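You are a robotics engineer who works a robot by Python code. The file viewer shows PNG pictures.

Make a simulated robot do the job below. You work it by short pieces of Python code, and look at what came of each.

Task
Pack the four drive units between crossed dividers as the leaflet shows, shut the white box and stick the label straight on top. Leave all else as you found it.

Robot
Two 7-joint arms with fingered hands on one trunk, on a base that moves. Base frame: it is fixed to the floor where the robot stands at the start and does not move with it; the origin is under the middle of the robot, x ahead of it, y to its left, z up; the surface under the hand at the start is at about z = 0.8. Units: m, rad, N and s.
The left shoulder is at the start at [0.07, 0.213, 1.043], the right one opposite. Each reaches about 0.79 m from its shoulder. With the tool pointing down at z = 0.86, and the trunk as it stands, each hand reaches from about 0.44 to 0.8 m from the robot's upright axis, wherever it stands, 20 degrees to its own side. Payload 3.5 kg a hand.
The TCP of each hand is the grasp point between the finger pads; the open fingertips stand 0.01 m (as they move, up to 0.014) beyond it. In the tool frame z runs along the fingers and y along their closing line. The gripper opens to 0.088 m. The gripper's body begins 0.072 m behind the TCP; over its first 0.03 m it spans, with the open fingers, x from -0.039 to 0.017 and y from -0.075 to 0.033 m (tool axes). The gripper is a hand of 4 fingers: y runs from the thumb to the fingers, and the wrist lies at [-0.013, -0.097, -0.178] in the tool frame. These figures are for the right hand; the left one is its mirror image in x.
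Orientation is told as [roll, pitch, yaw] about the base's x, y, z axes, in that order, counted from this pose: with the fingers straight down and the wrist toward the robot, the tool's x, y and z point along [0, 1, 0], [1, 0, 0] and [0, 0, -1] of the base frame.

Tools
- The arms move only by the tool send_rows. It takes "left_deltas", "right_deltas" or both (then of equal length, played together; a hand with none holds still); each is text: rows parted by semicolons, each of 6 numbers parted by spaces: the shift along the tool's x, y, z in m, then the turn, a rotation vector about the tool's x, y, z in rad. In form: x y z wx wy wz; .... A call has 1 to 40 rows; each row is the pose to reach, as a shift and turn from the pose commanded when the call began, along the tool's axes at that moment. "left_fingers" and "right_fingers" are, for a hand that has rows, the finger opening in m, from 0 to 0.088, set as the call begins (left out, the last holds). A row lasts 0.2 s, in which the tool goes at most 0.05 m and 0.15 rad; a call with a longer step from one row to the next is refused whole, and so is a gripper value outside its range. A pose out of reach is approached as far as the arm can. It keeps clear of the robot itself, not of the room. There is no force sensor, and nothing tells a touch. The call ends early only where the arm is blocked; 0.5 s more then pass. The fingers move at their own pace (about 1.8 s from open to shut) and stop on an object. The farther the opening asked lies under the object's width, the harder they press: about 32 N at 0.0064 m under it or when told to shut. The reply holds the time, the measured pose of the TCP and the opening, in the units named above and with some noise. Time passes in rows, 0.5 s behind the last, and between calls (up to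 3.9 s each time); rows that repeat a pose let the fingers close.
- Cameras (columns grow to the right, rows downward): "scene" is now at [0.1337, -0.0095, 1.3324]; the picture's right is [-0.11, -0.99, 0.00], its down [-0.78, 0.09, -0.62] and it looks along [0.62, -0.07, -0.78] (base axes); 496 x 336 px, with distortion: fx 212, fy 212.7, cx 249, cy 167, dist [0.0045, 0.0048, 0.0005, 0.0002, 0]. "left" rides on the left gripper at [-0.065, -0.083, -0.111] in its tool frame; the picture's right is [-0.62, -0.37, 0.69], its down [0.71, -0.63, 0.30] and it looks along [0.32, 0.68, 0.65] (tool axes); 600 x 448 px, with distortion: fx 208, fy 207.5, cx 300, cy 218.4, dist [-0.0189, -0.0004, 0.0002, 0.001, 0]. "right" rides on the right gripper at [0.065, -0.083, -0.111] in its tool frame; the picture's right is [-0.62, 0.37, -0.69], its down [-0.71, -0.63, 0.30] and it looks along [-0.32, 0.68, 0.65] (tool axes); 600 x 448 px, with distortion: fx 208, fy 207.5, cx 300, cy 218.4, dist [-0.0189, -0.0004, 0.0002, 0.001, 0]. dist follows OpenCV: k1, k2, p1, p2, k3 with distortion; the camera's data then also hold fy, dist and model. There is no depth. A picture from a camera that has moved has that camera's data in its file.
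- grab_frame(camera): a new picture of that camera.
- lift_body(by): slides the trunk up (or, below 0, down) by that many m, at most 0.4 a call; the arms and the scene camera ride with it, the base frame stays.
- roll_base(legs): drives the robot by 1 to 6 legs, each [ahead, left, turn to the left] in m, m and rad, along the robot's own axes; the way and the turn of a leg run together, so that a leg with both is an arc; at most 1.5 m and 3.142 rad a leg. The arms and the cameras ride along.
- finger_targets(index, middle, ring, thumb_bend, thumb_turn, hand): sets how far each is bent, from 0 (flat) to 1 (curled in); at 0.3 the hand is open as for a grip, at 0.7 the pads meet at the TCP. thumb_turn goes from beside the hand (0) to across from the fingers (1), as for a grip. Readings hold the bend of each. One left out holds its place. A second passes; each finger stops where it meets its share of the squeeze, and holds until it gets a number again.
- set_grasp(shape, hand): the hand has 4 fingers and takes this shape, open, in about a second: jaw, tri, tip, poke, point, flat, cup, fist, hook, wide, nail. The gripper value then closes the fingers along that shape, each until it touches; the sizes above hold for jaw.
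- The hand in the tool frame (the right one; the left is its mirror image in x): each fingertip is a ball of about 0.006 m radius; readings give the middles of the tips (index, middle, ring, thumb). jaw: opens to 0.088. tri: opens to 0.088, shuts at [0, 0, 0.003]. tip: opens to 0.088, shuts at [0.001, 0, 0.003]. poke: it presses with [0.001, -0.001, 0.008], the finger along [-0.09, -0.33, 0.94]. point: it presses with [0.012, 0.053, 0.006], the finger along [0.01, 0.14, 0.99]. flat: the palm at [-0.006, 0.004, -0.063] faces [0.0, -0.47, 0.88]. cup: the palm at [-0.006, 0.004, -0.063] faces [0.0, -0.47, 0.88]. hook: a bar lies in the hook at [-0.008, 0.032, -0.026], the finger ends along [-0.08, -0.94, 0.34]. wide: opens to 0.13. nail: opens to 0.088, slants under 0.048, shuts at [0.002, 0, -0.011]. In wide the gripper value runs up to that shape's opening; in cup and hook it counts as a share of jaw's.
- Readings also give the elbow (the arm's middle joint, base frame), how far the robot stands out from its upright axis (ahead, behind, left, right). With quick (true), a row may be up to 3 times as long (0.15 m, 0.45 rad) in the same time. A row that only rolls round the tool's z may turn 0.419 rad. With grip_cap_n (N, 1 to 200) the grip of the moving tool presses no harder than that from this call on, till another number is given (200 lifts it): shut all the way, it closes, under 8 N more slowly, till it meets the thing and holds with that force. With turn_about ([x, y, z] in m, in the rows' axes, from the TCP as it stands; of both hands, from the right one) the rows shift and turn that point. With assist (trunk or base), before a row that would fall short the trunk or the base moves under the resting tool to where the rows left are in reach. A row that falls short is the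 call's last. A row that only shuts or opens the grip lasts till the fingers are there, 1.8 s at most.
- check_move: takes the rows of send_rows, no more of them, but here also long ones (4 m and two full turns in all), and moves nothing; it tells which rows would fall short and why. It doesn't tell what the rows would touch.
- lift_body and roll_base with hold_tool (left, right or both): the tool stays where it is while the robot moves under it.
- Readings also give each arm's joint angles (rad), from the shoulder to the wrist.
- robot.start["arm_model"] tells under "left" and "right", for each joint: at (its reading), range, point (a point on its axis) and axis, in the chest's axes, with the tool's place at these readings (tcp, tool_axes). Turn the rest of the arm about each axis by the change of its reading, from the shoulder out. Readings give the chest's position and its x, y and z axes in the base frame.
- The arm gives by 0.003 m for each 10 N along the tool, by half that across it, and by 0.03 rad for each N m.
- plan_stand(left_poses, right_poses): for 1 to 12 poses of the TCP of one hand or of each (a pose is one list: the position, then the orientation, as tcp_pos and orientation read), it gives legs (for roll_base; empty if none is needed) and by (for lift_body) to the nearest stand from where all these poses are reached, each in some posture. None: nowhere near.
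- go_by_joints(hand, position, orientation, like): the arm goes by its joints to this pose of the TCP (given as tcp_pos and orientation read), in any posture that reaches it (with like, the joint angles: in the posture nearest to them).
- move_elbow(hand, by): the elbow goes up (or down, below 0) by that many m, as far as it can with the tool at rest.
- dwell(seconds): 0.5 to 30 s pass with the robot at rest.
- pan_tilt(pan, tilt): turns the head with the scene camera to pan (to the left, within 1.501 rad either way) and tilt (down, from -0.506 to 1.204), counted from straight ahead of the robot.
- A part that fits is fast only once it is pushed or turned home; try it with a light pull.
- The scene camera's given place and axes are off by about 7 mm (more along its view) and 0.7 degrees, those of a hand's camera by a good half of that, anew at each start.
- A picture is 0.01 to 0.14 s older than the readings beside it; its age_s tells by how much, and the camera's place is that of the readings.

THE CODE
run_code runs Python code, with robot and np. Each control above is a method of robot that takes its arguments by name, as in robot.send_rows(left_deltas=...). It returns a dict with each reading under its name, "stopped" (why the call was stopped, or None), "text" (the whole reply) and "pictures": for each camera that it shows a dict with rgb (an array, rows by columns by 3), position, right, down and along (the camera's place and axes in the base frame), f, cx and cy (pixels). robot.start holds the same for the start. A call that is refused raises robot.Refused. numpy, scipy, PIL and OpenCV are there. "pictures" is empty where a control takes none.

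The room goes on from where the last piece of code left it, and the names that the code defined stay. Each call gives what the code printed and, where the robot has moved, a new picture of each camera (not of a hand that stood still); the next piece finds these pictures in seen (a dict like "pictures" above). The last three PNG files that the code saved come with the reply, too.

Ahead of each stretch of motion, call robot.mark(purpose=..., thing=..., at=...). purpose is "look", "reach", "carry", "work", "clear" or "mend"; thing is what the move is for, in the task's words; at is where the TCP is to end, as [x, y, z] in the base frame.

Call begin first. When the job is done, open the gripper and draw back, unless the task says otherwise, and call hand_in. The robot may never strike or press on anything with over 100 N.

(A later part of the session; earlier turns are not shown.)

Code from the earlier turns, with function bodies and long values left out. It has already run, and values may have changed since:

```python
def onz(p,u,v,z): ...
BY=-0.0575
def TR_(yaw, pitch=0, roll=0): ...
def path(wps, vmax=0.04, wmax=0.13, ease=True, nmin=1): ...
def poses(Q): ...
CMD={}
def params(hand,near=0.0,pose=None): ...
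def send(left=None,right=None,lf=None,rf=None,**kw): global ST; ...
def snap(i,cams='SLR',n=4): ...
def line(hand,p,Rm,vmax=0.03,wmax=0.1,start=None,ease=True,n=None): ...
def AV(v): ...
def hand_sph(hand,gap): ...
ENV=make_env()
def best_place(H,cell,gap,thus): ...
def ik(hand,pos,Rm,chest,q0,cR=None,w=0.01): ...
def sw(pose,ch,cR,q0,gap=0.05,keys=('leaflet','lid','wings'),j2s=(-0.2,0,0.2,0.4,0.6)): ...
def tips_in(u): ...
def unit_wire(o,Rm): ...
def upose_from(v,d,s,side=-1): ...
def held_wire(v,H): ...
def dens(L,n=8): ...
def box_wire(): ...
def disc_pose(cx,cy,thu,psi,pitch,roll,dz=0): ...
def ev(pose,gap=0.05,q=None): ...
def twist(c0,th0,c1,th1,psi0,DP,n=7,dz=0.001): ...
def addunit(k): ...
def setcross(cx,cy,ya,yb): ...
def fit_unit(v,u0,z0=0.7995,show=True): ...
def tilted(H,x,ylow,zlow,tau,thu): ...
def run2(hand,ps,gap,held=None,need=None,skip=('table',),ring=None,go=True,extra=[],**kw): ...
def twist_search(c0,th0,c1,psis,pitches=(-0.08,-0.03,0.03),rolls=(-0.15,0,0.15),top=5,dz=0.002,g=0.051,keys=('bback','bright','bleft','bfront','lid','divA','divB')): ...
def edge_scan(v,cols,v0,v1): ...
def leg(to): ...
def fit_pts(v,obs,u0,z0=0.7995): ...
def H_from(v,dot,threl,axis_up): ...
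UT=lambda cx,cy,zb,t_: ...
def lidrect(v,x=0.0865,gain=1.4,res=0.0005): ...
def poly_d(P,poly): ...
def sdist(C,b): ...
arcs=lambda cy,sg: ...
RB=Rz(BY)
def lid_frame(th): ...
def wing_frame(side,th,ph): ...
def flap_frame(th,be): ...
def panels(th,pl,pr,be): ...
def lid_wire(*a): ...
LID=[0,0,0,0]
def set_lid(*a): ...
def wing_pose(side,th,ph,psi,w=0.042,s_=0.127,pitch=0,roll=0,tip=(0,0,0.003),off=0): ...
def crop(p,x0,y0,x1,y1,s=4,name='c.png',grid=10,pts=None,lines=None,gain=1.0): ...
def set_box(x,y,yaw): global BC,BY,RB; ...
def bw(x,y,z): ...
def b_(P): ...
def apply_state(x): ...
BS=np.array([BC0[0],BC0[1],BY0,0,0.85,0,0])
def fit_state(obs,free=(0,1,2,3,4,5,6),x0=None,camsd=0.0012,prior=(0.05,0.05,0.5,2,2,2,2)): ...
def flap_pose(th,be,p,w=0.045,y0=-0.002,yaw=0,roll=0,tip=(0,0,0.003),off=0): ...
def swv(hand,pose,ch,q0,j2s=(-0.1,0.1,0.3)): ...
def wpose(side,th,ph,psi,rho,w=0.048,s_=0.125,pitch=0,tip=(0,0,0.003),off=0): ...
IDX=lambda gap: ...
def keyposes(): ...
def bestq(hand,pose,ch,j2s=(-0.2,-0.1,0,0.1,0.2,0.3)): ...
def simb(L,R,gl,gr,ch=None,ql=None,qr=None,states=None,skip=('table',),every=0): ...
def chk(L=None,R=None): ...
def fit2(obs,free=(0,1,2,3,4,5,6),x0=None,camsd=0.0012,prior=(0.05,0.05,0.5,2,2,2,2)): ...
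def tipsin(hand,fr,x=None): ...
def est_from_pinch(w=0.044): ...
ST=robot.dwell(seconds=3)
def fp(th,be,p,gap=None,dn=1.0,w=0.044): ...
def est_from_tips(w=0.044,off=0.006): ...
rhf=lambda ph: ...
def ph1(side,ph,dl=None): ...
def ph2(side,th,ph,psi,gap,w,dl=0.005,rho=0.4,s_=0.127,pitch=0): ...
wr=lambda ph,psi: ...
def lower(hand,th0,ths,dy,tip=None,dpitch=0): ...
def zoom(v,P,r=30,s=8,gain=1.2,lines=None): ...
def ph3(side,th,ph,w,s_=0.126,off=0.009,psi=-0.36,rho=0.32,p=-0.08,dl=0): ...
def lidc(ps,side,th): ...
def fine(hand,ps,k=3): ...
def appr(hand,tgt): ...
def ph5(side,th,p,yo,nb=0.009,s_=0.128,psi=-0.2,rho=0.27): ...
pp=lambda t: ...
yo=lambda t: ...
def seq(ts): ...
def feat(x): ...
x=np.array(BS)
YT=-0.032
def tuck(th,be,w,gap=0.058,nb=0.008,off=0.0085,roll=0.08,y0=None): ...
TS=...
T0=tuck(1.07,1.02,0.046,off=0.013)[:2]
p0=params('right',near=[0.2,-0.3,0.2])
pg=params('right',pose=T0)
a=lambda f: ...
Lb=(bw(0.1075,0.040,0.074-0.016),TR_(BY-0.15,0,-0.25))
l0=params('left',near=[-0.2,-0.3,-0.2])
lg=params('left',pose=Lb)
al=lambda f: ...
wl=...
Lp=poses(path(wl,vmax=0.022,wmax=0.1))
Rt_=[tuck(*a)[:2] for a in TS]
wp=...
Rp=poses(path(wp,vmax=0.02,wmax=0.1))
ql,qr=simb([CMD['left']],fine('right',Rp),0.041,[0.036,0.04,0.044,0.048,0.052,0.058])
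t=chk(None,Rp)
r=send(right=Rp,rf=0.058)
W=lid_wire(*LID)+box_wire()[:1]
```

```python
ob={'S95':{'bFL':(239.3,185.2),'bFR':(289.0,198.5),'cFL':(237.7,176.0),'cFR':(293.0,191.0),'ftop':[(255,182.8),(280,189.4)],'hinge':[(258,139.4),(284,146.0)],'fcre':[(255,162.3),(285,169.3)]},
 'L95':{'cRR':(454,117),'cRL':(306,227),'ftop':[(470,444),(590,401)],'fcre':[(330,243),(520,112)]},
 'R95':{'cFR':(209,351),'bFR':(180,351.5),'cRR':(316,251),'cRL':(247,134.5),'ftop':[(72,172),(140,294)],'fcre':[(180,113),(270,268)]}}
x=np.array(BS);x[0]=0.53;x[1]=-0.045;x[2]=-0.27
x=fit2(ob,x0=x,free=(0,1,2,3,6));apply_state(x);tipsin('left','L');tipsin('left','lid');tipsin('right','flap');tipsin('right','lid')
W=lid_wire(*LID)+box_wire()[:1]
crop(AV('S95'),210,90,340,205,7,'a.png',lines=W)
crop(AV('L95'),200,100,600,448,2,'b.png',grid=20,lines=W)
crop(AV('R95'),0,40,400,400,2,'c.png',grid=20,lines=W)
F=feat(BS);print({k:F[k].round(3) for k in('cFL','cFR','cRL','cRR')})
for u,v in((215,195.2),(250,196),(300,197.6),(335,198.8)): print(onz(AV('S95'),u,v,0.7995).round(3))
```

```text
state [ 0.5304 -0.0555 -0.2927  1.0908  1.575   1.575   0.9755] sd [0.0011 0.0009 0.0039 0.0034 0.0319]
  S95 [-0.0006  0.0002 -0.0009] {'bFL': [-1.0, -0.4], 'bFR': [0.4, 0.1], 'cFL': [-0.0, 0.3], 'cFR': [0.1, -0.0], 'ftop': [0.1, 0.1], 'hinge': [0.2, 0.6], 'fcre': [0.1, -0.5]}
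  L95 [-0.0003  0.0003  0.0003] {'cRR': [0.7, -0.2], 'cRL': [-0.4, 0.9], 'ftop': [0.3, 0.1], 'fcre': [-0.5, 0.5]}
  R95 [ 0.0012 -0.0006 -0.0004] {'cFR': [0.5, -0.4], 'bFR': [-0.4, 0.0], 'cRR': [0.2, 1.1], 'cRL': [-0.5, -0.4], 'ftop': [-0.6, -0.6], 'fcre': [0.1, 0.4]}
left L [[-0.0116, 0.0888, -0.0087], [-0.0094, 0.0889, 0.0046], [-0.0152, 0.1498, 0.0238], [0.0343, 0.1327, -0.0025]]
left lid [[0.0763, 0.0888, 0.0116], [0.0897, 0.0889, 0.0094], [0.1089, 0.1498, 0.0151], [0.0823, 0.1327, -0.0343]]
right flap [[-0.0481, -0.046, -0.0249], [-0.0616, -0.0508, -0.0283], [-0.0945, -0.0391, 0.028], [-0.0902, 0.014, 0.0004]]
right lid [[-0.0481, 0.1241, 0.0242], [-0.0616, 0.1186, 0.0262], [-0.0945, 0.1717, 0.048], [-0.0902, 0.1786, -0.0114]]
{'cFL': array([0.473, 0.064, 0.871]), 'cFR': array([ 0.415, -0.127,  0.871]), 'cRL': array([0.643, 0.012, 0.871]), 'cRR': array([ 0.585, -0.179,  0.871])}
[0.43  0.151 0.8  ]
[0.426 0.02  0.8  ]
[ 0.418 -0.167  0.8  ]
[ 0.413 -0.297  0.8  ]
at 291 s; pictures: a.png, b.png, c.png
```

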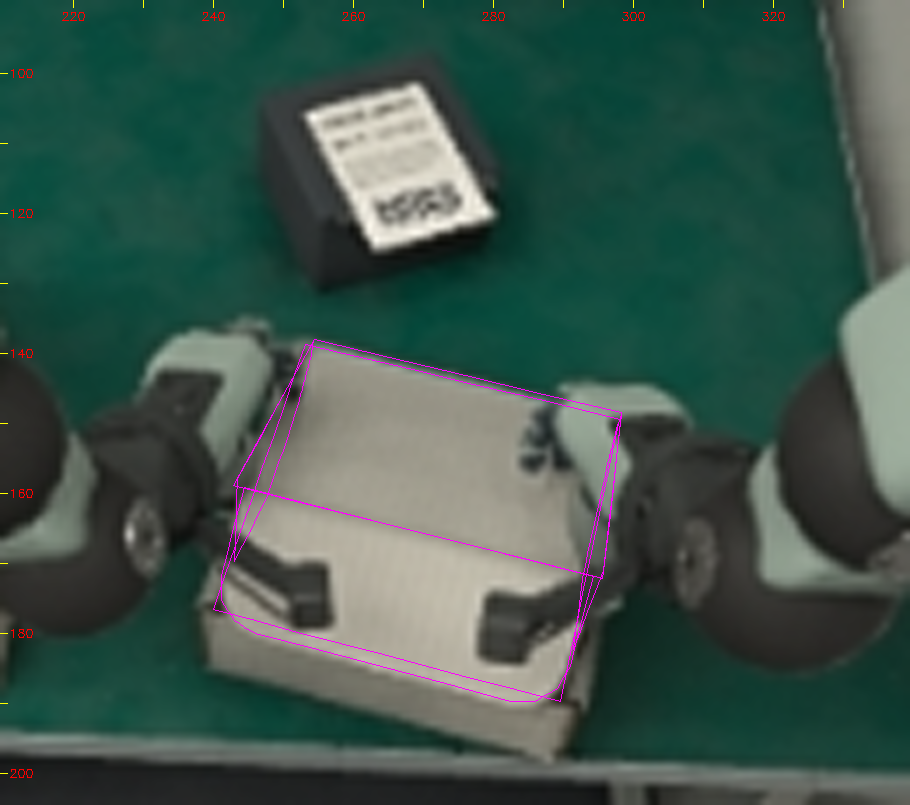

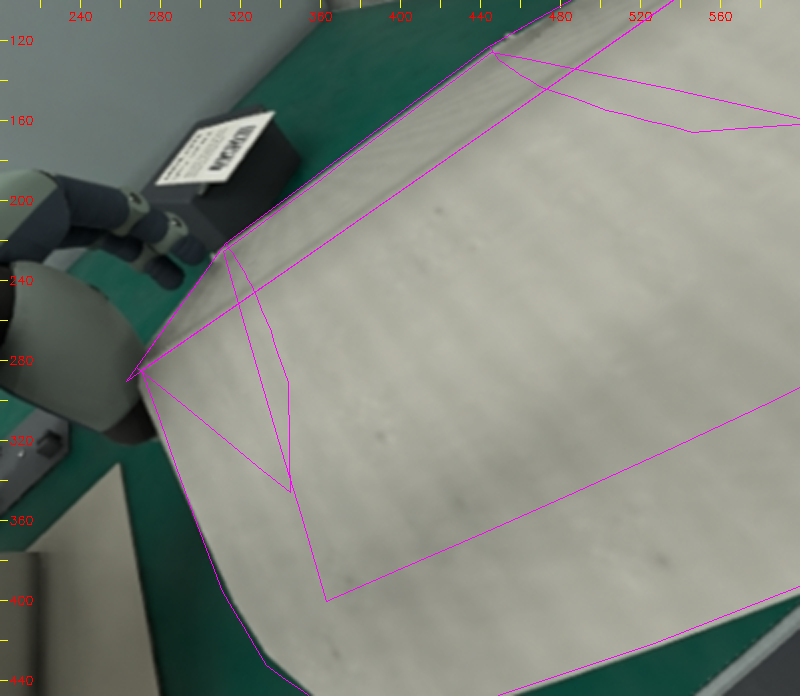

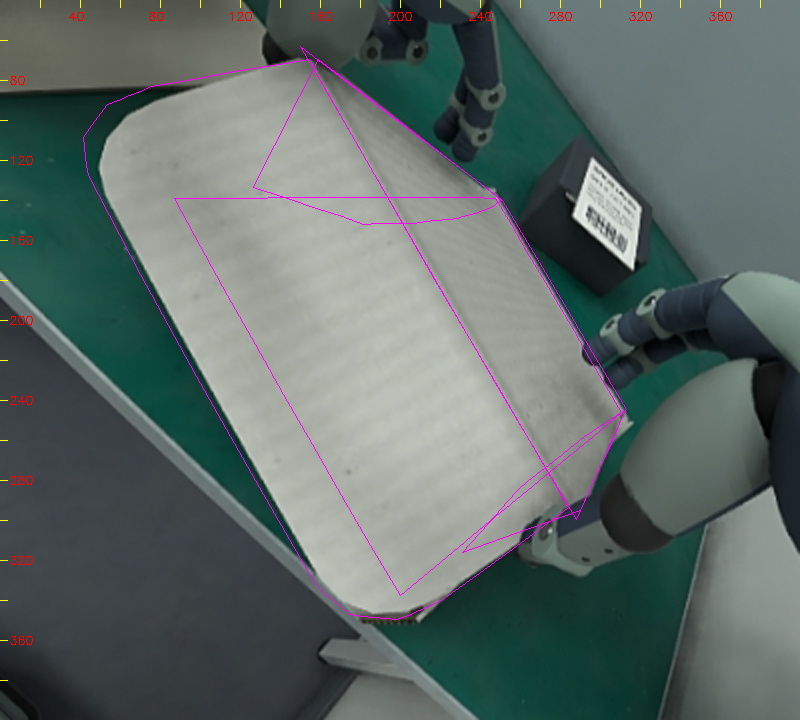

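```python
_panels=panels
def panels(th,pl,pr,be):
    P=_panels(th,pl,pr,be);Q={}
    for k,(o,Rm,poly,t) in P.items(): Q[k]=(o+Rm[:,2]*(-0.0015 if k=='lid' else 0.0015),Rm,poly,t)
    return Q
x=np.array(BS);x[6]=1.02;apply_state(x)
def nom(hand,gap,pose=None):
    p,Rm=pose or CMD[hand];sg=1 if hand=='right' else -1;g=gap/2+0.0062
    return [b_(p+Rm@np.array(t)).round(4) for t in([sg*0.0072,g,0.003],[-sg*0.0075,g,0.003],[0,-g,0.002])]
print('R',nom('right',0.058),'L',nom('left',0.049))
ey=RB[:,1]
Rt_=(CMD['right'][0]-ey*0.030+[0,0,0.002],CMD['right'][1]);Lt_=(CMD['left'][0]+ey*0.028+[0,0,0.004],CMD['left'][1])
print('R',nom('right',0.058,Rt_),'L',nom('left',0.049,Lt_))
simb([Lt_],[Rt_],0.049,0.058)
```

```text
R [array([-0.0101, -0.0391,  0.1549]), array([-0.005 , -0.0528,  0.1538]), array([-0.0734, -0.07  ,  0.1476])] L [array([0.012 , 0.0706, 0.1279]), array([0.0114, 0.085 , 0.1251]), array([-0.0466,  0.0717,  0.1083])]
R [array([-0.0101, -0.0691,  0.1569]), array([-0.005 , -0.0828,  0.1558]), array([-0.0734, -0.1   ,  0.1496])] L [array([0.012 , 0.0986, 0.1319]), array([0.0114, 0.113 , 0.1291]), array([-0.0466,  0.0997,  0.1123])]
left {'wingL': (0.0054, 21, 0), 'lid': (0.0116, 26, 0), 'flap': (0.0165, 26, 0), 'bleft': (0.0319, 21, 0), 'uFL': (0.0466, 21, 0)} margin 0.56
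right {'flap': (0.0084, 21, 0), 'lid': (0.0086, 21, 0), 'wingR': (0.0104, 21, 0), 'bright': (0.0691, 21, 0), 'bfront': (0.0701, 21, 0)} margin 0.38
hands (0.098, (45, 45), 0) elbow y -0.214 [ 1.83  0.16  0.45  1.86  0.05  0.92 -0.29] [ 2.15  0.07  0.18  2.13 -0.02  0.71 -0.18]
at 291 s; pictures: none, as the robot has not moved
```

```python
Rt_=(CMD['right'][0]-ey*0.032+[0,0,0.002],CMD['right'][1]);Lt_=(CMD['left'][0]+ey*0.031+[0,0,0.004],CMD['left'][1])
robot.mark(purpose='mend',thing='white box',at=[float(v) for v in Rt_[0]])
r=send(left=line('left',*Lt_,n=5),right=line('right',*Rt_,n=5));print(r['left_fingertips'],r['right_fingertips'])
snap(96)
W=lid_wire(*LID)+box_wire()[:1]
crop(AV('S96'),210,90,340,205,7,'a.png',lines=W)
crop(AV('L96'),200,100,600,448,2,'b.png',grid=20,lines=W)
crop(AV('R96'),0,40,400,400,2,'c.png',grid=20,lines=W)
```

```text
t 293.1 stopped None chest [0.0087, 0.0481, 1.2671]
left [0.5441, 0.0523, 0.9206] [-0.206, -0.32, -0.186] gap 0.0492 q [1.841, 0.164, 0.431, 1.873, 0.024, 0.92, -0.293] elbow [0.3896, 0.2583, 1.3194]
right [0.4647, -0.1302, 0.9532] [0.08, -0.108, 0.058] gap 0.0565 q [2.164, 0.072, 0.171, 2.15, -0.023, 0.717, -0.183] elbow [0.308, -0.2133, 1.408]
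 err left [ 0.0006  0.0009 -0.0002] [-0.003 -0.002  0.001]
 err right [-0.0008 -0.0001  0.0007] [-0.     0.002 -0.   ]
[[-0.007, 0.0312, 0.0042], [0.0065, 0.0307, 0.0033], [0.0204, -0.0059, -0.0474], [0.0, -0.031, 0.0027]] [[0.0072, 0.0347, 0.0032], [-0.0075, 0.0352, 0.003], [-0.0217, -0.0067, -0.0463], [0.0006, -0.035, 0.0019]]
at 293 s; pictures: scene, right, left, a.png, b.png, c.png
```

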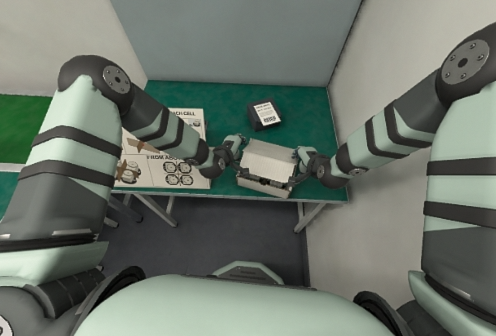

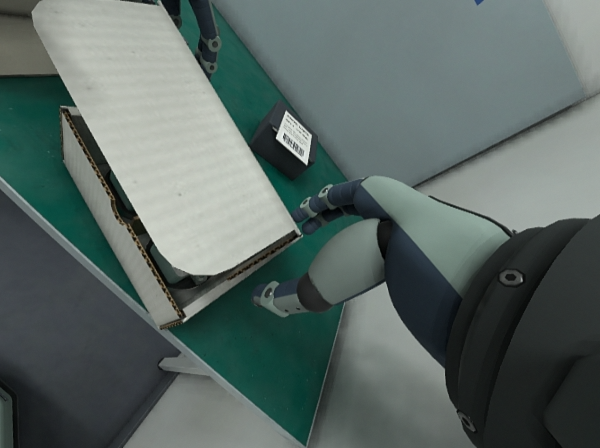

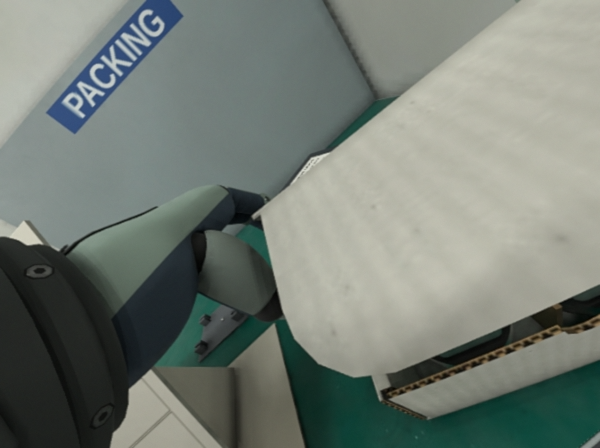

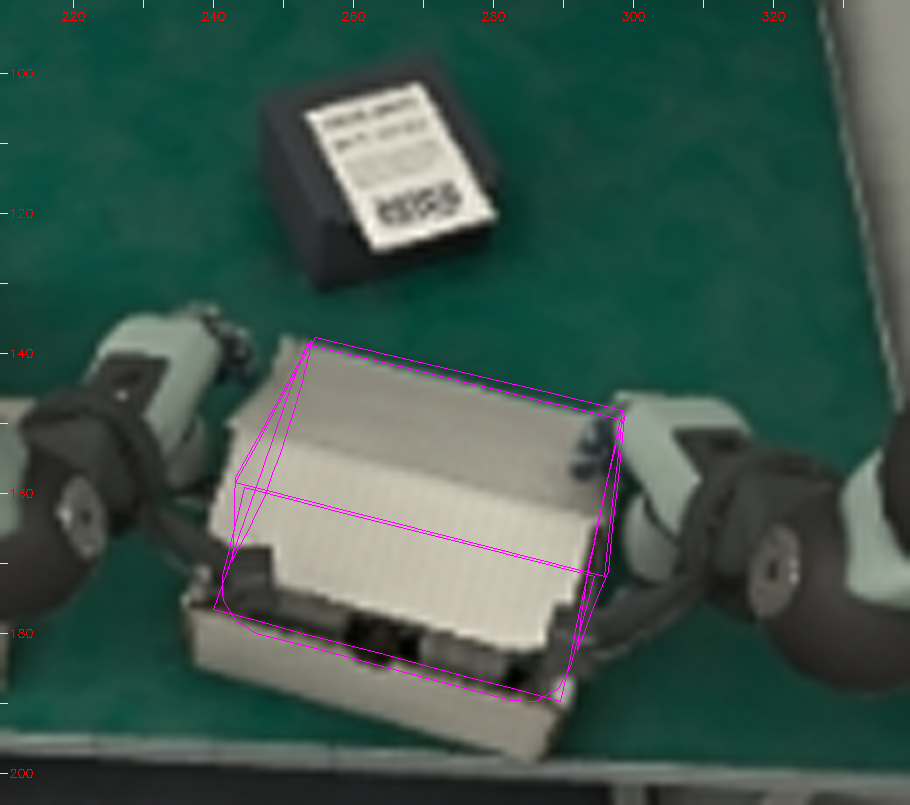

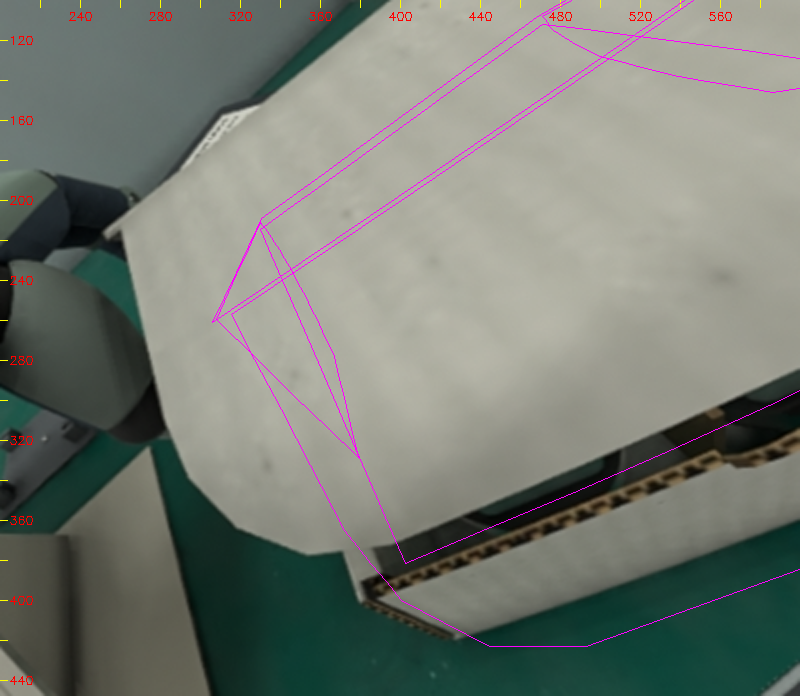

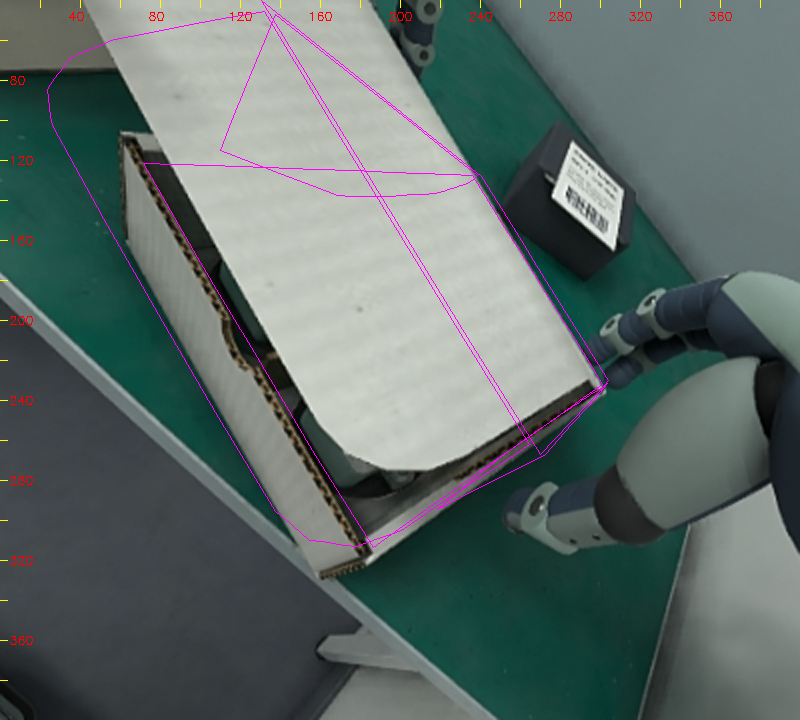

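```python
ob={'S96':{'bFL':(237.5,184.9),'bFR':(286.8,198.7),'cFL':(235.8,175.5),'cRL':(249.7,137.5),'corL':(242.2,150.0),'ftop':[(255,175.4),(280,182.2)],'hinge':[(258,139.8),(290,147.7)],'fcre':[(255,153.7),(288,161.7)]},
 'L96':{'cFL':(380,400),'bFL':(427,419.5),'corL':(252,218),'ftop':[(450,351),(590,288)],'fcre':[(330,153),(390,103)]},
 'R96':{'cFR':(185,321),'bFR':(160,329),'cFL':(60.5,106),'corR':(302,235),'ftop':[(72,93),(140,218)],'fcre':[(230,110),(280,196)]}}
x=np.array(BS);x[3]=0.93
x=fit2(ob,x0=x,free=(0,1,2,3,6));apply_state(x);tipsin('left','L');tipsin('left','lid');tipsin('right','flap');tipsin('right','lid')
W=lid_wire(*LID)+box_wire()[:1]
crop(AV('S96'),210,90,340,205,7,'a.png',lines=W)
crop(AV('L96'),200,100,600,448,2,'b.png',grid=20,lines=W)
crop(AV('R96'),0,0,400,400,2,'c.png',grid=20,lines=W)
```

```text
state [ 0.5288 -0.0487 -0.3083  0.9158  1.575   1.575   1.0089] sd [0.0013 0.0008 0.0041 0.0042 0.2159]
  S96 [0.0004 0.0003 0.    ] {'bFL': [-1.1, -0.5], 'bFR': [0.5, 0.3], 'cFL': [-0.2, 0.4], 'cRL': [0.4, 0.1], 'corL': [-0.1, 0.5], 'ftop': [0.6, 0.5], 'hinge': [0.4, 0.3], 'fcre': [-0.2, -0.9]}
  L96 [-0.0038 -0.0004  0.0042] {'cFL': [-0.3, 1.6], 'bFL': [-0.6, 2.2], 'corL': [0.3, -1.3], 'ftop': [1.3, 0.2], 'fcre': [-0.4, -1.3]}
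  R96 [0.001  0.0001 0.0025] {'cFR': [0.4, 1.2], 'bFR': [0.9, 1.6], 'cFL': [-0.3, -3.4], 'corR': [-0.7, -0.2], 'ftop': [1.0, 2.7], 'fcre': [-3.5, -2.0]}
left L [[0.0009, 0.0905, 0.012], [0.0033, 0.0905, 0.0253], [0.0089, 0.1518, 0.0431], [0.0527, 0.1258, 0.0121]]
left lid [[0.097, 0.0905, -0.001], [0.1103, 0.0905, -0.0034], [0.1281, 0.1518, -0.009], [0.0969, 0.1258, -0.0527]]
right flap [[-0.0777, -0.0307, -0.0359], [-0.0911, -0.0358, -0.0387], [-0.1248, -0.0158, 0.0147], [-0.1088, 0.0302, -0.0206]]
right lid [[-0.0777, 0.1238, 0.0068], [-0.0911, 0.1186, 0.0097], [-0.1248, 0.1745, 0.0212], [-0.1088, 0.1692, -0.0365]]
at 293 s; pictures: a.png, b.png, c.png
```

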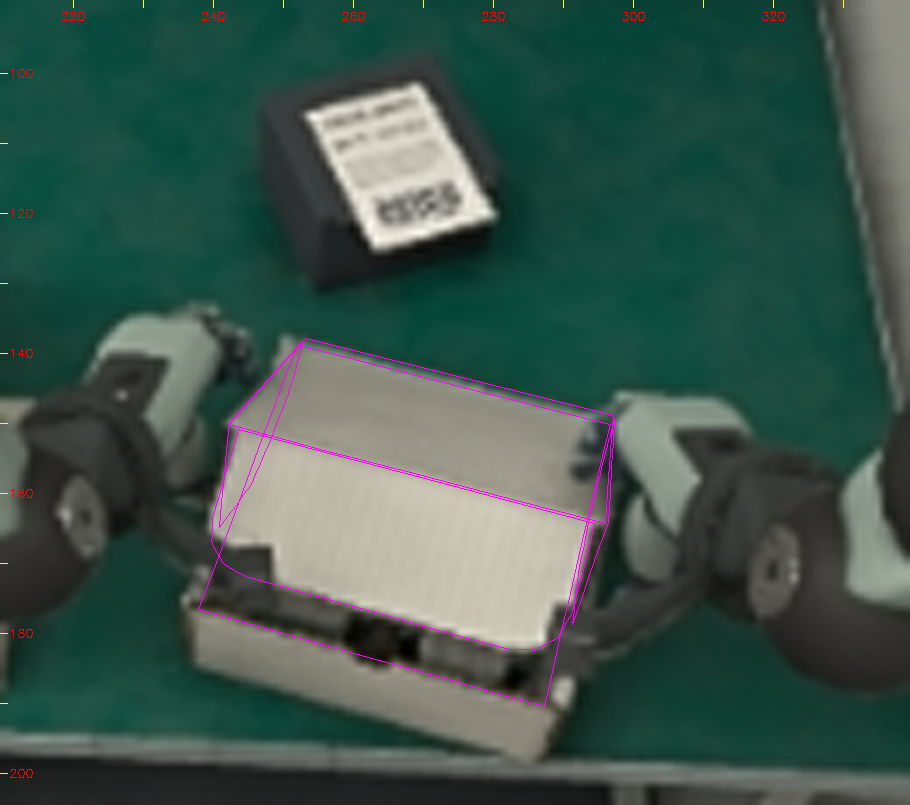

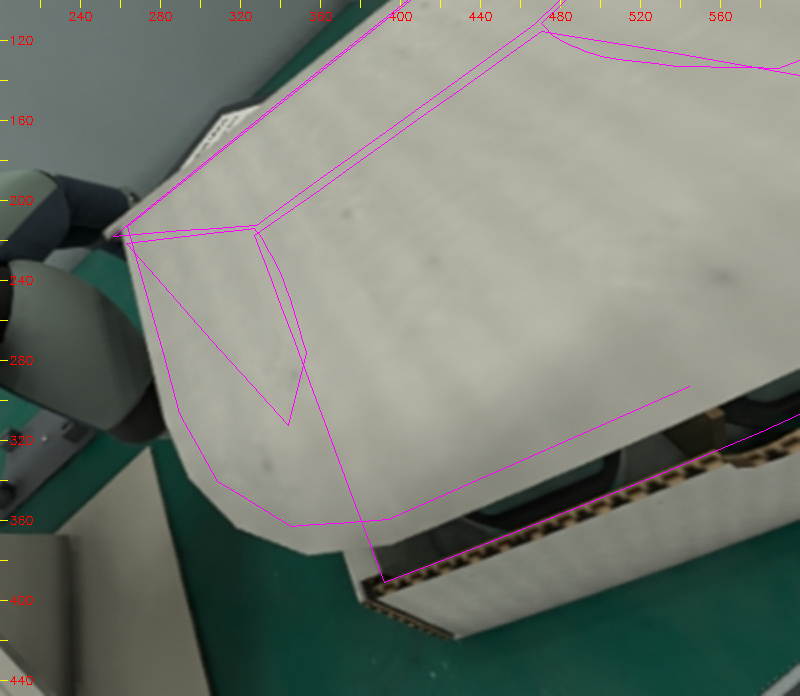

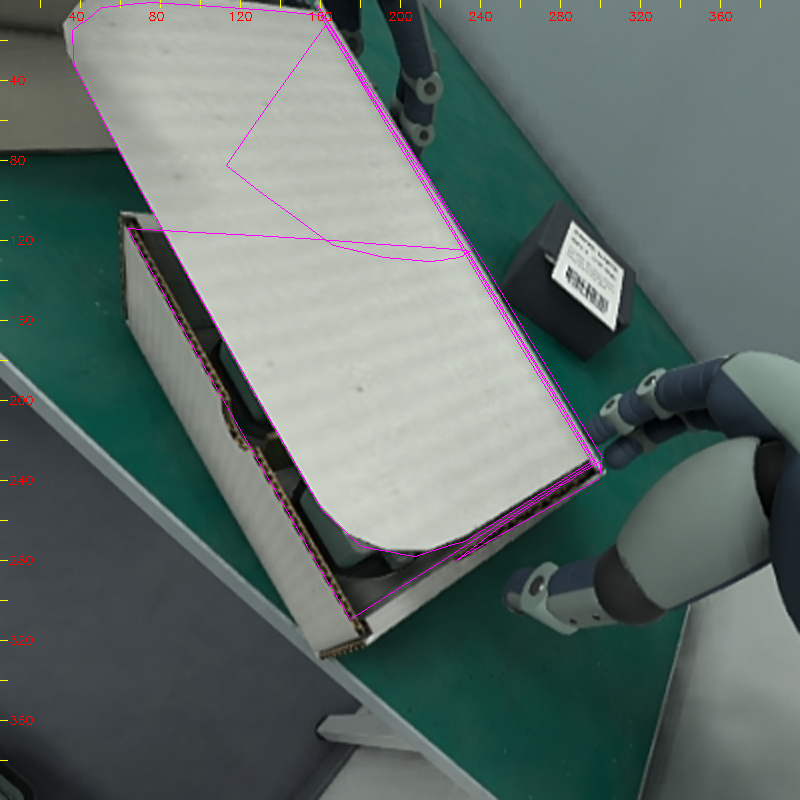

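```python
x=np.array(BS);x[6]=1.02;apply_state(x);TH=BS[3]
YT=0.018;GT=0.058
def tuckL(th,be,w,gap=GT,nb=0.0095,off=0.0085,roll=-0.24,y0=None):
    y0=YT if y0 is None else y0;g=gap/2+0.0062
    o,y,u,out=flap_frame(th,be);T=o+y*y0+u*w+out*off
    o,s,y,n=lid_frame(th);d=T-o;a=d@s;h=nb+d@n;sf=a-np.sqrt((2*g)**2-h**2);Fp=o+y*y0+s*sf-n*nb
    v=(Fp-T)/(2*g);p=np.arcsin(v[2]);Rm=RB@TR_(0,-p,roll)
    return (T+Fp)/2-Rm@[0,0,0.0028],Rm,p,sf
TS=[(TH,1.02,0.046),(TH,1.2,0.045),(TH,1.4,0.043),(TH,1.6,0.041),(TH,1.75,0.040),(TH,1.85,0.039),(1.03,1.85,0.039),(1.14,1.85,0.039),(1.25,1.85,0.039)]
for a_ in TS: p_,Rm,p,sf=tuckL(*a_);print(np.round(a_,3),p_.round(4),round(p,3),round(sf,4))
T0=tuckL(TH+0.015,1.02,0.046,off=0.012)[:2]
l0=params('left',near=[-0.2,-0.3,-0.2]);lg=params('left',pose=T0);al=lambda f:l0[3:]*(1-f)+lg[3:]*f
ex,ey=RB[:,0],RB[:,1]
wl=[l0,np.r_[l0[:3]+ey*0.008+[0,0,0.035],al(0.15)],np.r_[l0[:3]+ey*0.006-ex*0.010+[0,0,0.080],al(0.55)],np.r_[lg[:3]+ey*0.045+[0,0,0.032],al(0.85)],np.r_[lg[:3]+ey*0.008+[0,0,0.020],al(0.97)],lg]
Lp=poses(path(wl,vmax=0.022,wmax=0.1));print(l0,lg,len(Lp))
fl=fine('left',Lp)
def track(hand,ps,gap,keys):
    for i,(p,Rm) in enumerate(ps):
        C,rad=hand_sph(hand,gap if np.isscalar(gap) else gap[min(i,len(gap)-1)]);C=p+C@Rm.T
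        print(i,{k:(round(float((sdist(C,ENV[k])-rad).min()),3)) for k in keys},end='; ')
    print()
ql,qr=simb(fl,[CMD['right']],0.058,0.058);track('left',fl[::2],0.058,('lid','flap'));chk(Lp,None)
Rb=(bw(0.112,0.014,0.074-0.020),TR_(BY+0.35,0,0.62))
r0=params('right',near=[0,-0.1,0.1]);rg=params('right',pose=Rb);ar=lambda f:r0[3:]*(1-f)+rg[3:]*f
wr_=[r0,np.r_[r0[:3]-ey*0.008+[0,0,0.012],ar(0.05)],np.r_[r0[:3]-ey*0.018+ex*0.06+[0,0,0.012],ar(0.3)],np.r_[bw(0.105,-0.07,0.125),ar(0.7)],np.r_[rg[:3]+ex*0.018-ey*0.02+[0,0,0.022],ar(0.95)],rg]
Rp=poses(path(wr_,vmax=0.028,wmax=0.1));print(r0,rg,len(Rp))
gs=list(np.linspace(0.058,0,18));fr=fine('right',Rp)
ql,qr=simb([T0],fr,0.058,gs,ql=ql,qr=qr);track('right',fr[::2],gs[::2]+[0],('lid','flap'));chk(None,Rp)
Lt_=[tuckL(*a_)[:2] for a_ in TS]
ql,qr=simb(Lt_,[Rb],0.058,0.0,ql=ql,qr=qr,states=[(a_[0],1.575,1.575,a_[1]) for a_ in TS],every=2)
```

```text
[0.916 1.02  0.046] [ 0.4786 -0.0132  0.9725] 0.025 0.1471
[0.916 1.2   0.045] [ 0.4812 -0.014   0.9676] 0.102 0.1436
[0.916 1.4   0.043] [ 0.4862 -0.0156  0.9622] 0.143 0.1371
[0.916 1.6   0.041] [ 0.4923 -0.0175  0.9571] 0.15 0.129
[0.916 1.75  0.04 ] [ 0.4971 -0.0191  0.9534] 0.142 0.1226
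[0.916 1.85  0.039] [ 0.5008 -0.0202  0.9512] 0.121 0.1177
[1.03  1.85  0.039] [ 0.4931 -0.0178  0.9367] 0.236 0.1177
[1.14  1.85  0.039] [ 0.4872 -0.0159  0.9219] 0.346 0.1177
[1.25  1.85  0.039] [ 0.483  -0.0146  0.9066] 0.456 0.1177
[ 0.5435  0.0514  0.9208 -0.1881 -0.3178 -0.2033] [ 0.4761 -0.0124  0.9724 -0.3083 -0.0066 -0.24  ] 11
left {'lid': (-0.0037, 7, 32), 'flap': (0.0011, 21, 32), 'wingL': (0.0022, 21, 0), 'bleft': (0.0332, 21, 0), 'uFL': (0.046, 21, 0)} margin 0.45
right {'lid': (-0.0016, 0, 0), 'wingR': (0.0037, 7, 32), 'flap': (0.0197, 24, 32), 'bright': (0.0695, 21, 0), 'bfront': (0.0717, 21, 0)} margin 0.38
hands (0.041, (45, 45), 32) elbow y -0.215 [2.07 0.05 0.63 1.96 0.35 0.47 0.03] [ 2.15  0.07  0.17  2.14 -0.03  0.71 -0.19]
0 {'lid': 0.008, 'flap': 0.014}; 1 {'lid': 0.011, 'flap': 0.016}; 2 {'lid': 0.017, 'flap': 0.019}; 3 {'lid': 0.02, 'flap': 0.02}; 4 {'lid': 0.018, 'flap': 0.02}; 5 {'lid': 0.015, 'flap': 0.018}; 6 {'lid': 0.016, 'flap': 0.018}; 7 {'lid': 0.023, 'flap': 0.023}; 8 {'lid': 0.029, 'flap': 0.022}; 9 {'lid': 0.03, 'flap': 0.024}; 10 {'lid': 0.025, 'flap': 0.027}; 11 {'lid': 0.022, 'flap': 0.024}; 12 {'lid': 0.018, 'flap': 0.021}; 13 {'lid': 0.014, 'flap': 0.019}; 14 {'lid': 0.007, 'flap': 0.013}; 15 {'lid': 0.001, 'flap': 0.006}; 16 {'lid': -0.004, 'flap': 0.001}; 
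every row is in reach
left fingertips at the last pose, as now bent (base frame): [[0.504, -0.03, 0.971], [0.507, -0.015, 0.968], [0.48, 0.02, 1.013], [0.447, -0.003, 0.969]]
[ 0.4655 -0.1301  0.9525  0.0583 -0.1103  0.08  ] [ 0.6397 -0.0694  0.851   0.0417  0.      0.62  ] 13
left {'lid': (-0.0037, 7, 0), 'flap': (0.0011, 21, 0), 'wingL': (0.0494, 14, 38), 'bfront': (0.093, 21, 0), 'uFL': (0.0962, 7, 0)} margin 0.45
right {'lid': (0.0008, 0, 0), 'bback': (0.0024, 24, 38), 'wingR': (0.0061, 7, 0), 'divA': (0.014, 23, 38), 'flap': (0.0213, 23, 0)} margin 0.35
hands (0.041, (45, 45), 0) elbow y -0.276 [2.07 0.05 0.63 1.96 0.35 0.47 0.03] [ 1.36  0.12  0.39  0.71 -0.39 -0.17 -0.05]
0 {'lid': 0.001, 'flap': 0.021}; 1 {'lid': 0.003, 'flap': 0.023}; 2 {'lid': 0.009, 'flap': 0.03}; 3 {'lid': 0.018, 'flap': 0.036}; 4 {'lid': 0.027, 'flap': 0.044}; 5 {'lid': 0.028, 'flap': 0.054}; 6 {'lid': 0.029, 'flap': 0.067}; 7 {'lid': 0.032, 'flap': 0.08}; 8 {'lid': 0.033, 'flap': 0.086}; 9 {'lid': 0.035, 'flap': 0.083}; 10 {'lid': 0.035, 'flap': 0.082}; 11 {'lid': 0.034, 'flap': 0.082}; 12 {'lid': 0.032, 'flap': 0.082}; 13 {'lid': 0.03, 'flap': 0.083}; 14 {'lid': 0.029, 'flap': 0.083}; 15 {'lid': 0.027, 'flap': 0.082}; 16 {'lid': 0.022, 'flap': 0.079}; 17 {'lid': 0.013, 'flap': 0.07}; 18 {'lid': 0.006, 'flap': 0.064}; 19 {'lid': 0.001, 'flap': 0.059}; 
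every row is in reach
right fingertips at the last pose, as now bent (base frame): [[0.674, -0.061, 0.853], [0.675, -0.072, 0.845], [0.635, -0.114, 0.876], [0.605, -0.07, 0.849]]
0 [2.07 0.05 0.62 1.96 0.34 0.49 0.02] [ 1.36  0.12  0.39  0.71 -0.39 -0.17 -0.05]
2 [ 2.02  0.03  0.59  1.97  0.28  0.68 -0.02] [ 1.36  0.12  0.39  0.71 -0.39 -0.17 -0.05]
4 [ 1.98  0.02  0.57  1.91  0.26  0.66 -0.05] [ 1.36  0.12  0.39  0.71 -0.39 -0.17 -0.05]
6 [ 1.92 -0.01  0.52  1.92  0.17  0.83 -0.1 ] [ 1.36  0.12  0.39  0.71 -0.39 -0.17 -0.05]
8 [ 1.78 -0.19  0.29  1.9  -0.12  1.21 -0.17] [ 1.36  0.12  0.39  0.71 -0.39 -0.17 -0.05]
left {'lid': (-0.0014, 7, 0), 'flap': (-0.0008, 21, 8), 'bfront': (0.0119, 21, 8), 'uFL': (0.0241, 21, 8), 'divA': (0.0359, 21, 8)} margin 0.21
right {'lid': (0.0009, 25, 0), 'bback': (0.0024, 24, 8), 'divA': (0.014, 23, 0), 'wingR': (0.0224, 37, 0), 'uRR': (0.0229, 24, 0)} margin 0.52
hands (0.034, (3, 45), 5) elbow y -0.224 [ 1.78 -0.19  0.29  1.9  -0.12  1.21 -0.17] [ 1.36  0.12  0.39  0.71 -0.39 -0.17 -0.05]
at 293 s; pictures: scene
```

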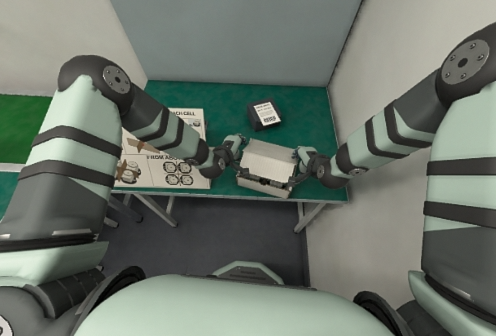

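```python
T0=tuckL(TH+0.005,1.02,0.046,off=0.012)[:2];lg=params('left',pose=T0)
wl=[l0,np.r_[l0[:3]+ey*0.010+[0,0,0.035],al(0.15)],np.r_[l0[:3]+ey*0.010-ex*0.008+[0,0,0.084],al(0.55)],np.r_[lg[:3]+ey*0.045+[0,0,0.036],al(0.85)],np.r_[lg[:3]+ey*0.006+[0,0,0.022],al(0.97)],lg]
Lp=poses(path(wl,vmax=0.022,wmax=0.1));fl=fine('left',Lp)
track('left',fl[::2],0.058,('lid','flap'));t=chk(Lp,None);assert t.startswith('every')
robot.mark(purpose='reach',thing='front flap of the white box lid',at=[float(v) for v in T0[0]])
r=send(left=Lp,lf=GT,grip_cap_n=10);print(r['left_fingertips'],r['right_fingertips'])
tipsin('left','flap');tipsin('left','lid');tipsin('right','lid')
snap(97)
W=lid_wire(*LID)+box_wire()[:1]
crop(AV('S97'),210,90,340,205,7,'a.png',lines=W)
crop(AV('L97'),200,100,600,448,2,'b.png',grid=20,lines=W)
crop(AV('R97'),0,0,400,400,2,'c.png',grid=20,lines=W)
```

```text
0 {'lid': 0.009, 'flap': 0.014}; 1 {'lid': 0.011, 'flap': 0.016}; 2 {'lid': 0.018, 'flap': 0.019}; 3 {'lid': 0.021, 'flap': 0.022}; 4 {'lid': 0.02, 'flap': 0.022}; 5 {'lid': 0.018, 'flap': 0.022}; 6 {'lid': 0.018, 'flap': 0.022}; 7 {'lid': 0.024, 'flap': 0.027}; 8 {'lid': 0.027, 'flap': 0.026}; 9 {'lid': 0.033, 'flap': 0.027}; 10 {'lid': 0.034, 'flap': 0.03}; 11 {'lid': 0.03, 'flap': 0.032}; 12 {'lid': 0.026, 'flap': 0.028}; 13 {'lid': 0.024, 'flap': 0.025}; 14 {'lid': 0.019, 'flap': 0.022}; 15 {'lid': 0.012, 'flap': 0.018}; 16 {'lid': 0.004, 'flap': 0.01}; 17 {'lid': -0.0, 'flap': 0.005}; 
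every row is in reach
left fingertips at the last pose, as now bent (base frame): [[0.505, -0.03, 0.972], [0.508, -0.016, 0.969], [0.482, 0.019, 1.015], [0.448, -0.004, 0.971]]
t 295.9 stopped None chest [0.0083, 0.0471, 1.2685]
left [0.4764, -0.0142, 0.9734] [-0.238, -0.003, -0.306] gap 0.0579 q [2.08, 0.045, 0.628, 1.967, 0.351, 0.469, 0.038] elbow [0.3631, 0.2217, 1.3896]
 err left [-0.0006 -0.0015 -0.0004] [-0.    -0.007  0.002]
[[-0.0087, 0.0353, 0.0032], [0.0075, 0.0357, 0.0031], [0.0204, -0.0059, -0.0474], [-0.0004, -0.0341, 0.0027]] [[0.0072, 0.0347, 0.0032], [-0.0075, 0.0352, 0.003], [-0.0217, -0.0067, -0.0463], [0.0006, -0.035, 0.0019]]
left flap [[0.0079, -0.0194, -0.0127], [0.0237, -0.0184, -0.0163], [0.048, 0.0042, 0.0415], [0.0159, 0.046, 0.0105]]
left lid [[0.0079, 0.1495, 0.0099], [0.0237, 0.147, 0.0072], [0.048, 0.2081, 0.0181], [0.0159, 0.2036, -0.0337]]
right lid [[-0.0788, 0.1246, 0.007], [-0.0923, 0.1195, 0.0098], [-0.1259, 0.1753, 0.0214], [-0.1099, 0.17, -0.0364]]
at 296 s; pictures: scene, left, a.png, b.png, c.png
```

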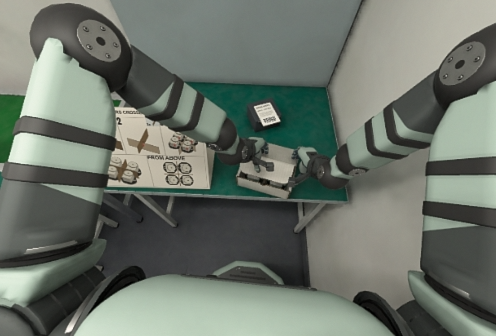

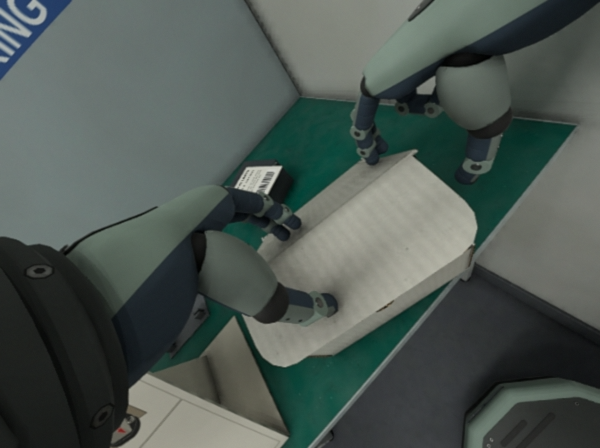

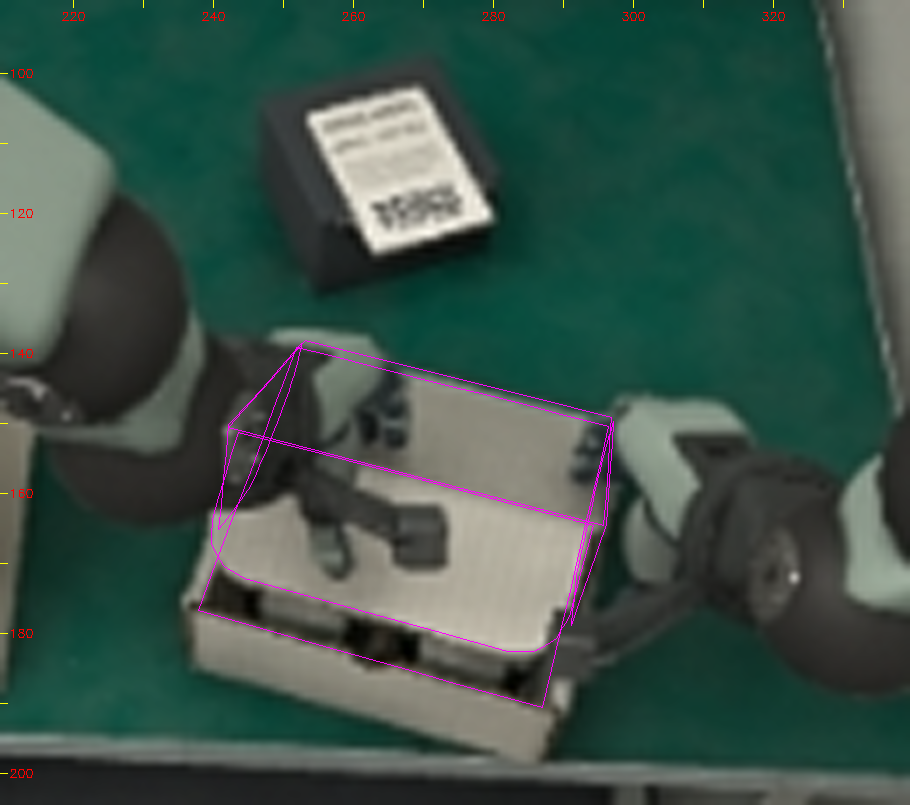

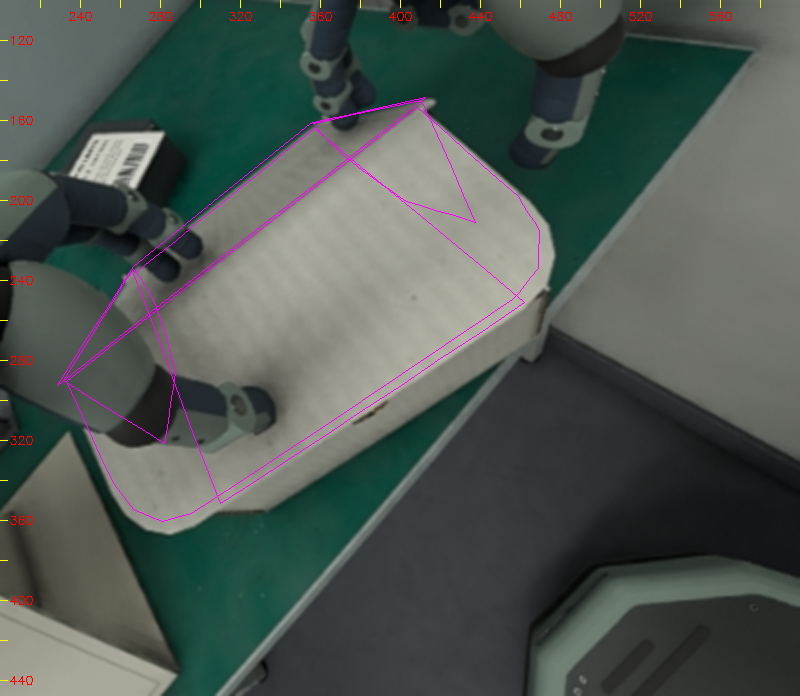

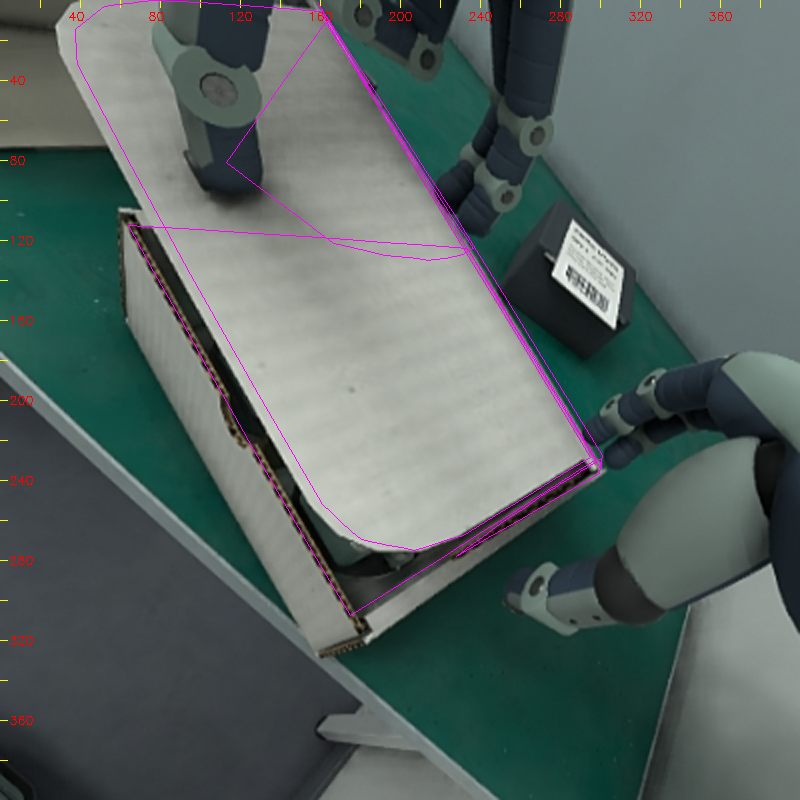

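```python
Rb=(bw(0.1135,0.016,0.074-0.022),TR_(BY+0.35,-0.03,0.62))
r0=params('right',near=[0,-0.1,0.1]);rg=params('right',pose=Rb);ar=lambda f:r0[3:]*(1-f)+rg[3:]*f
wr_=[r0,np.r_[r0[:3]-ey*0.006+ex*0.006+[0,0,0.012],ar(0.05)],np.r_[r0[:3]-ey*0.016+ex*0.065+[0,0,0.008],ar(0.3)],np.r_[bw(0.105,-0.07,0.122),ar(0.7)],np.r_[rg[:3]+ex*0.014-ey*0.018+[0,0,0.024],ar(0.95)],rg]
Rp=poses(path(wr_,vmax=0.028,wmax=0.1))
gs=list(np.linspace(0.058,0,18));fr=fine('right',Rp)
ql,qr=simb([CMD['left']],fr,0.058,gs);track('right',fr[::2],gs[::2]+[0],('lid','flap','bback','bright','disp'));t=chk(None,Rp)
```

```text
left {'lid': (-0.0022, 7, 38), 'flap': (0.0025, 21, 38), 'wingL': (0.0506, 14, 38), 'bfront': (0.0948, 21, 38), 'wingR': (0.097, 0, 0)} margin 0.45
right {'lid': (0.0004, 25, 38), 'bback': (0.0032, 25, 38), 'wingR': (0.0067, 7, 0), 'divA': (0.014, 23, 38), 'flap': (0.0208, 23, 0)} margin 0.37
hands (0.042, (45, 45), 2) elbow y -0.276 [2.08 0.05 0.62 1.95 0.34 0.45 0.02] [ 1.34  0.11  0.38  0.68 -0.41 -0.15 -0.06]
0 {'lid': 0.001, 'flap': 0.021, 'bback': 0.113, 'bright': 0.073, 'disp': 0.259}; 1 {'lid': 0.005, 'flap': 0.022, 'bback': 0.118, 'bright': 0.079, 'disp': 0.263}; 2 {'lid': 0.012, 'flap': 0.028, 'bback': 0.113, 'bright': 0.082, 'disp': 0.26}; 3 {'lid': 0.019, 'flap': 0.034, 'bback': 0.107, 'bright': 0.083, 'disp': 0.254}; 4 {'lid': 0.026, 'flap': 0.045, 'bback': 0.098, 'bright': 0.083, 'disp': 0.246}; 5 {'lid': 0.026, 'flap': 0.056, 'bback': 0.089, 'bright': 0.081, 'disp': 0.235}; 6 {'lid': 0.027, 'flap': 0.069, 'bback': 0.08, 'bright': 0.076, 'disp': 0.224}; 7 {'lid': 0.029, 'flap': 0.081, 'bback': 0.071, 'bright': 0.07, 'disp': 0.211}; 8 {'lid': 0.03, 'flap': 0.079, 'bback': 0.062, 'bright': 0.061, 'disp': 0.198}; 9 {'lid': 0.032, 'flap': 0.077, 'bback': 0.053, 'bright':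 0.053, 'disp': 0.182}; 10 {'lid': 0.033, 'flap': 0.077, 'bback': 0.046, 'bright': 0.047, 'disp': 0.166}; 11 {'lid': 0.032, 'flap': 0.076, 'bback': 0.039, 'bright': 0.045, 'disp': 0.15}; 12 {'lid': 0.03, 'flap': 0.076, 'bback': 0.034, 'bright': 0.047, 'disp': 0.133}; 13 {'lid': 0.028, 'flap': 0.077, 'bback': 0.032, 'bright': 0.052, 'disp': 0.118}; 14 {'lid': 0.027, 'flap': 0.077, 'bback': 0.03, 'bright': 0.057, 'disp': 0.103}; 15 {'lid': 0.024, 'flap': 0.076, 'bback': 0.027, 'bright': 0.06, 'disp': 0.091}; 16 {'lid': 0.019, 'flap': 0.072, 'bback': 0.022, 'bright': 0.052, 'disp': 0.081}; 17 {'lid': 0.012, 'flap': 0.065, 'bback': 0.014, 'bright': 0.042, 'disp': 0.079}; 18 {'lid': 0.006, 'flap': 0.06, 'bback': 0.007, 'bright': 0.035, 'disp': 0.079}; 19 {'lid': 0.0, 'flap': 0.056, 'bback': 0.003, 'bright': 0.03, 'disp': 0.08}; 
every row is in reach
right fingertips at the last pose, as now bent (base frame): [[0.676, -0.059, 0.852], [0.677, -0.071, 0.844], [0.637, -0.112, 0.874], [0.607, -0.069, 0.846]]
at 296 s; pictures: scene
```

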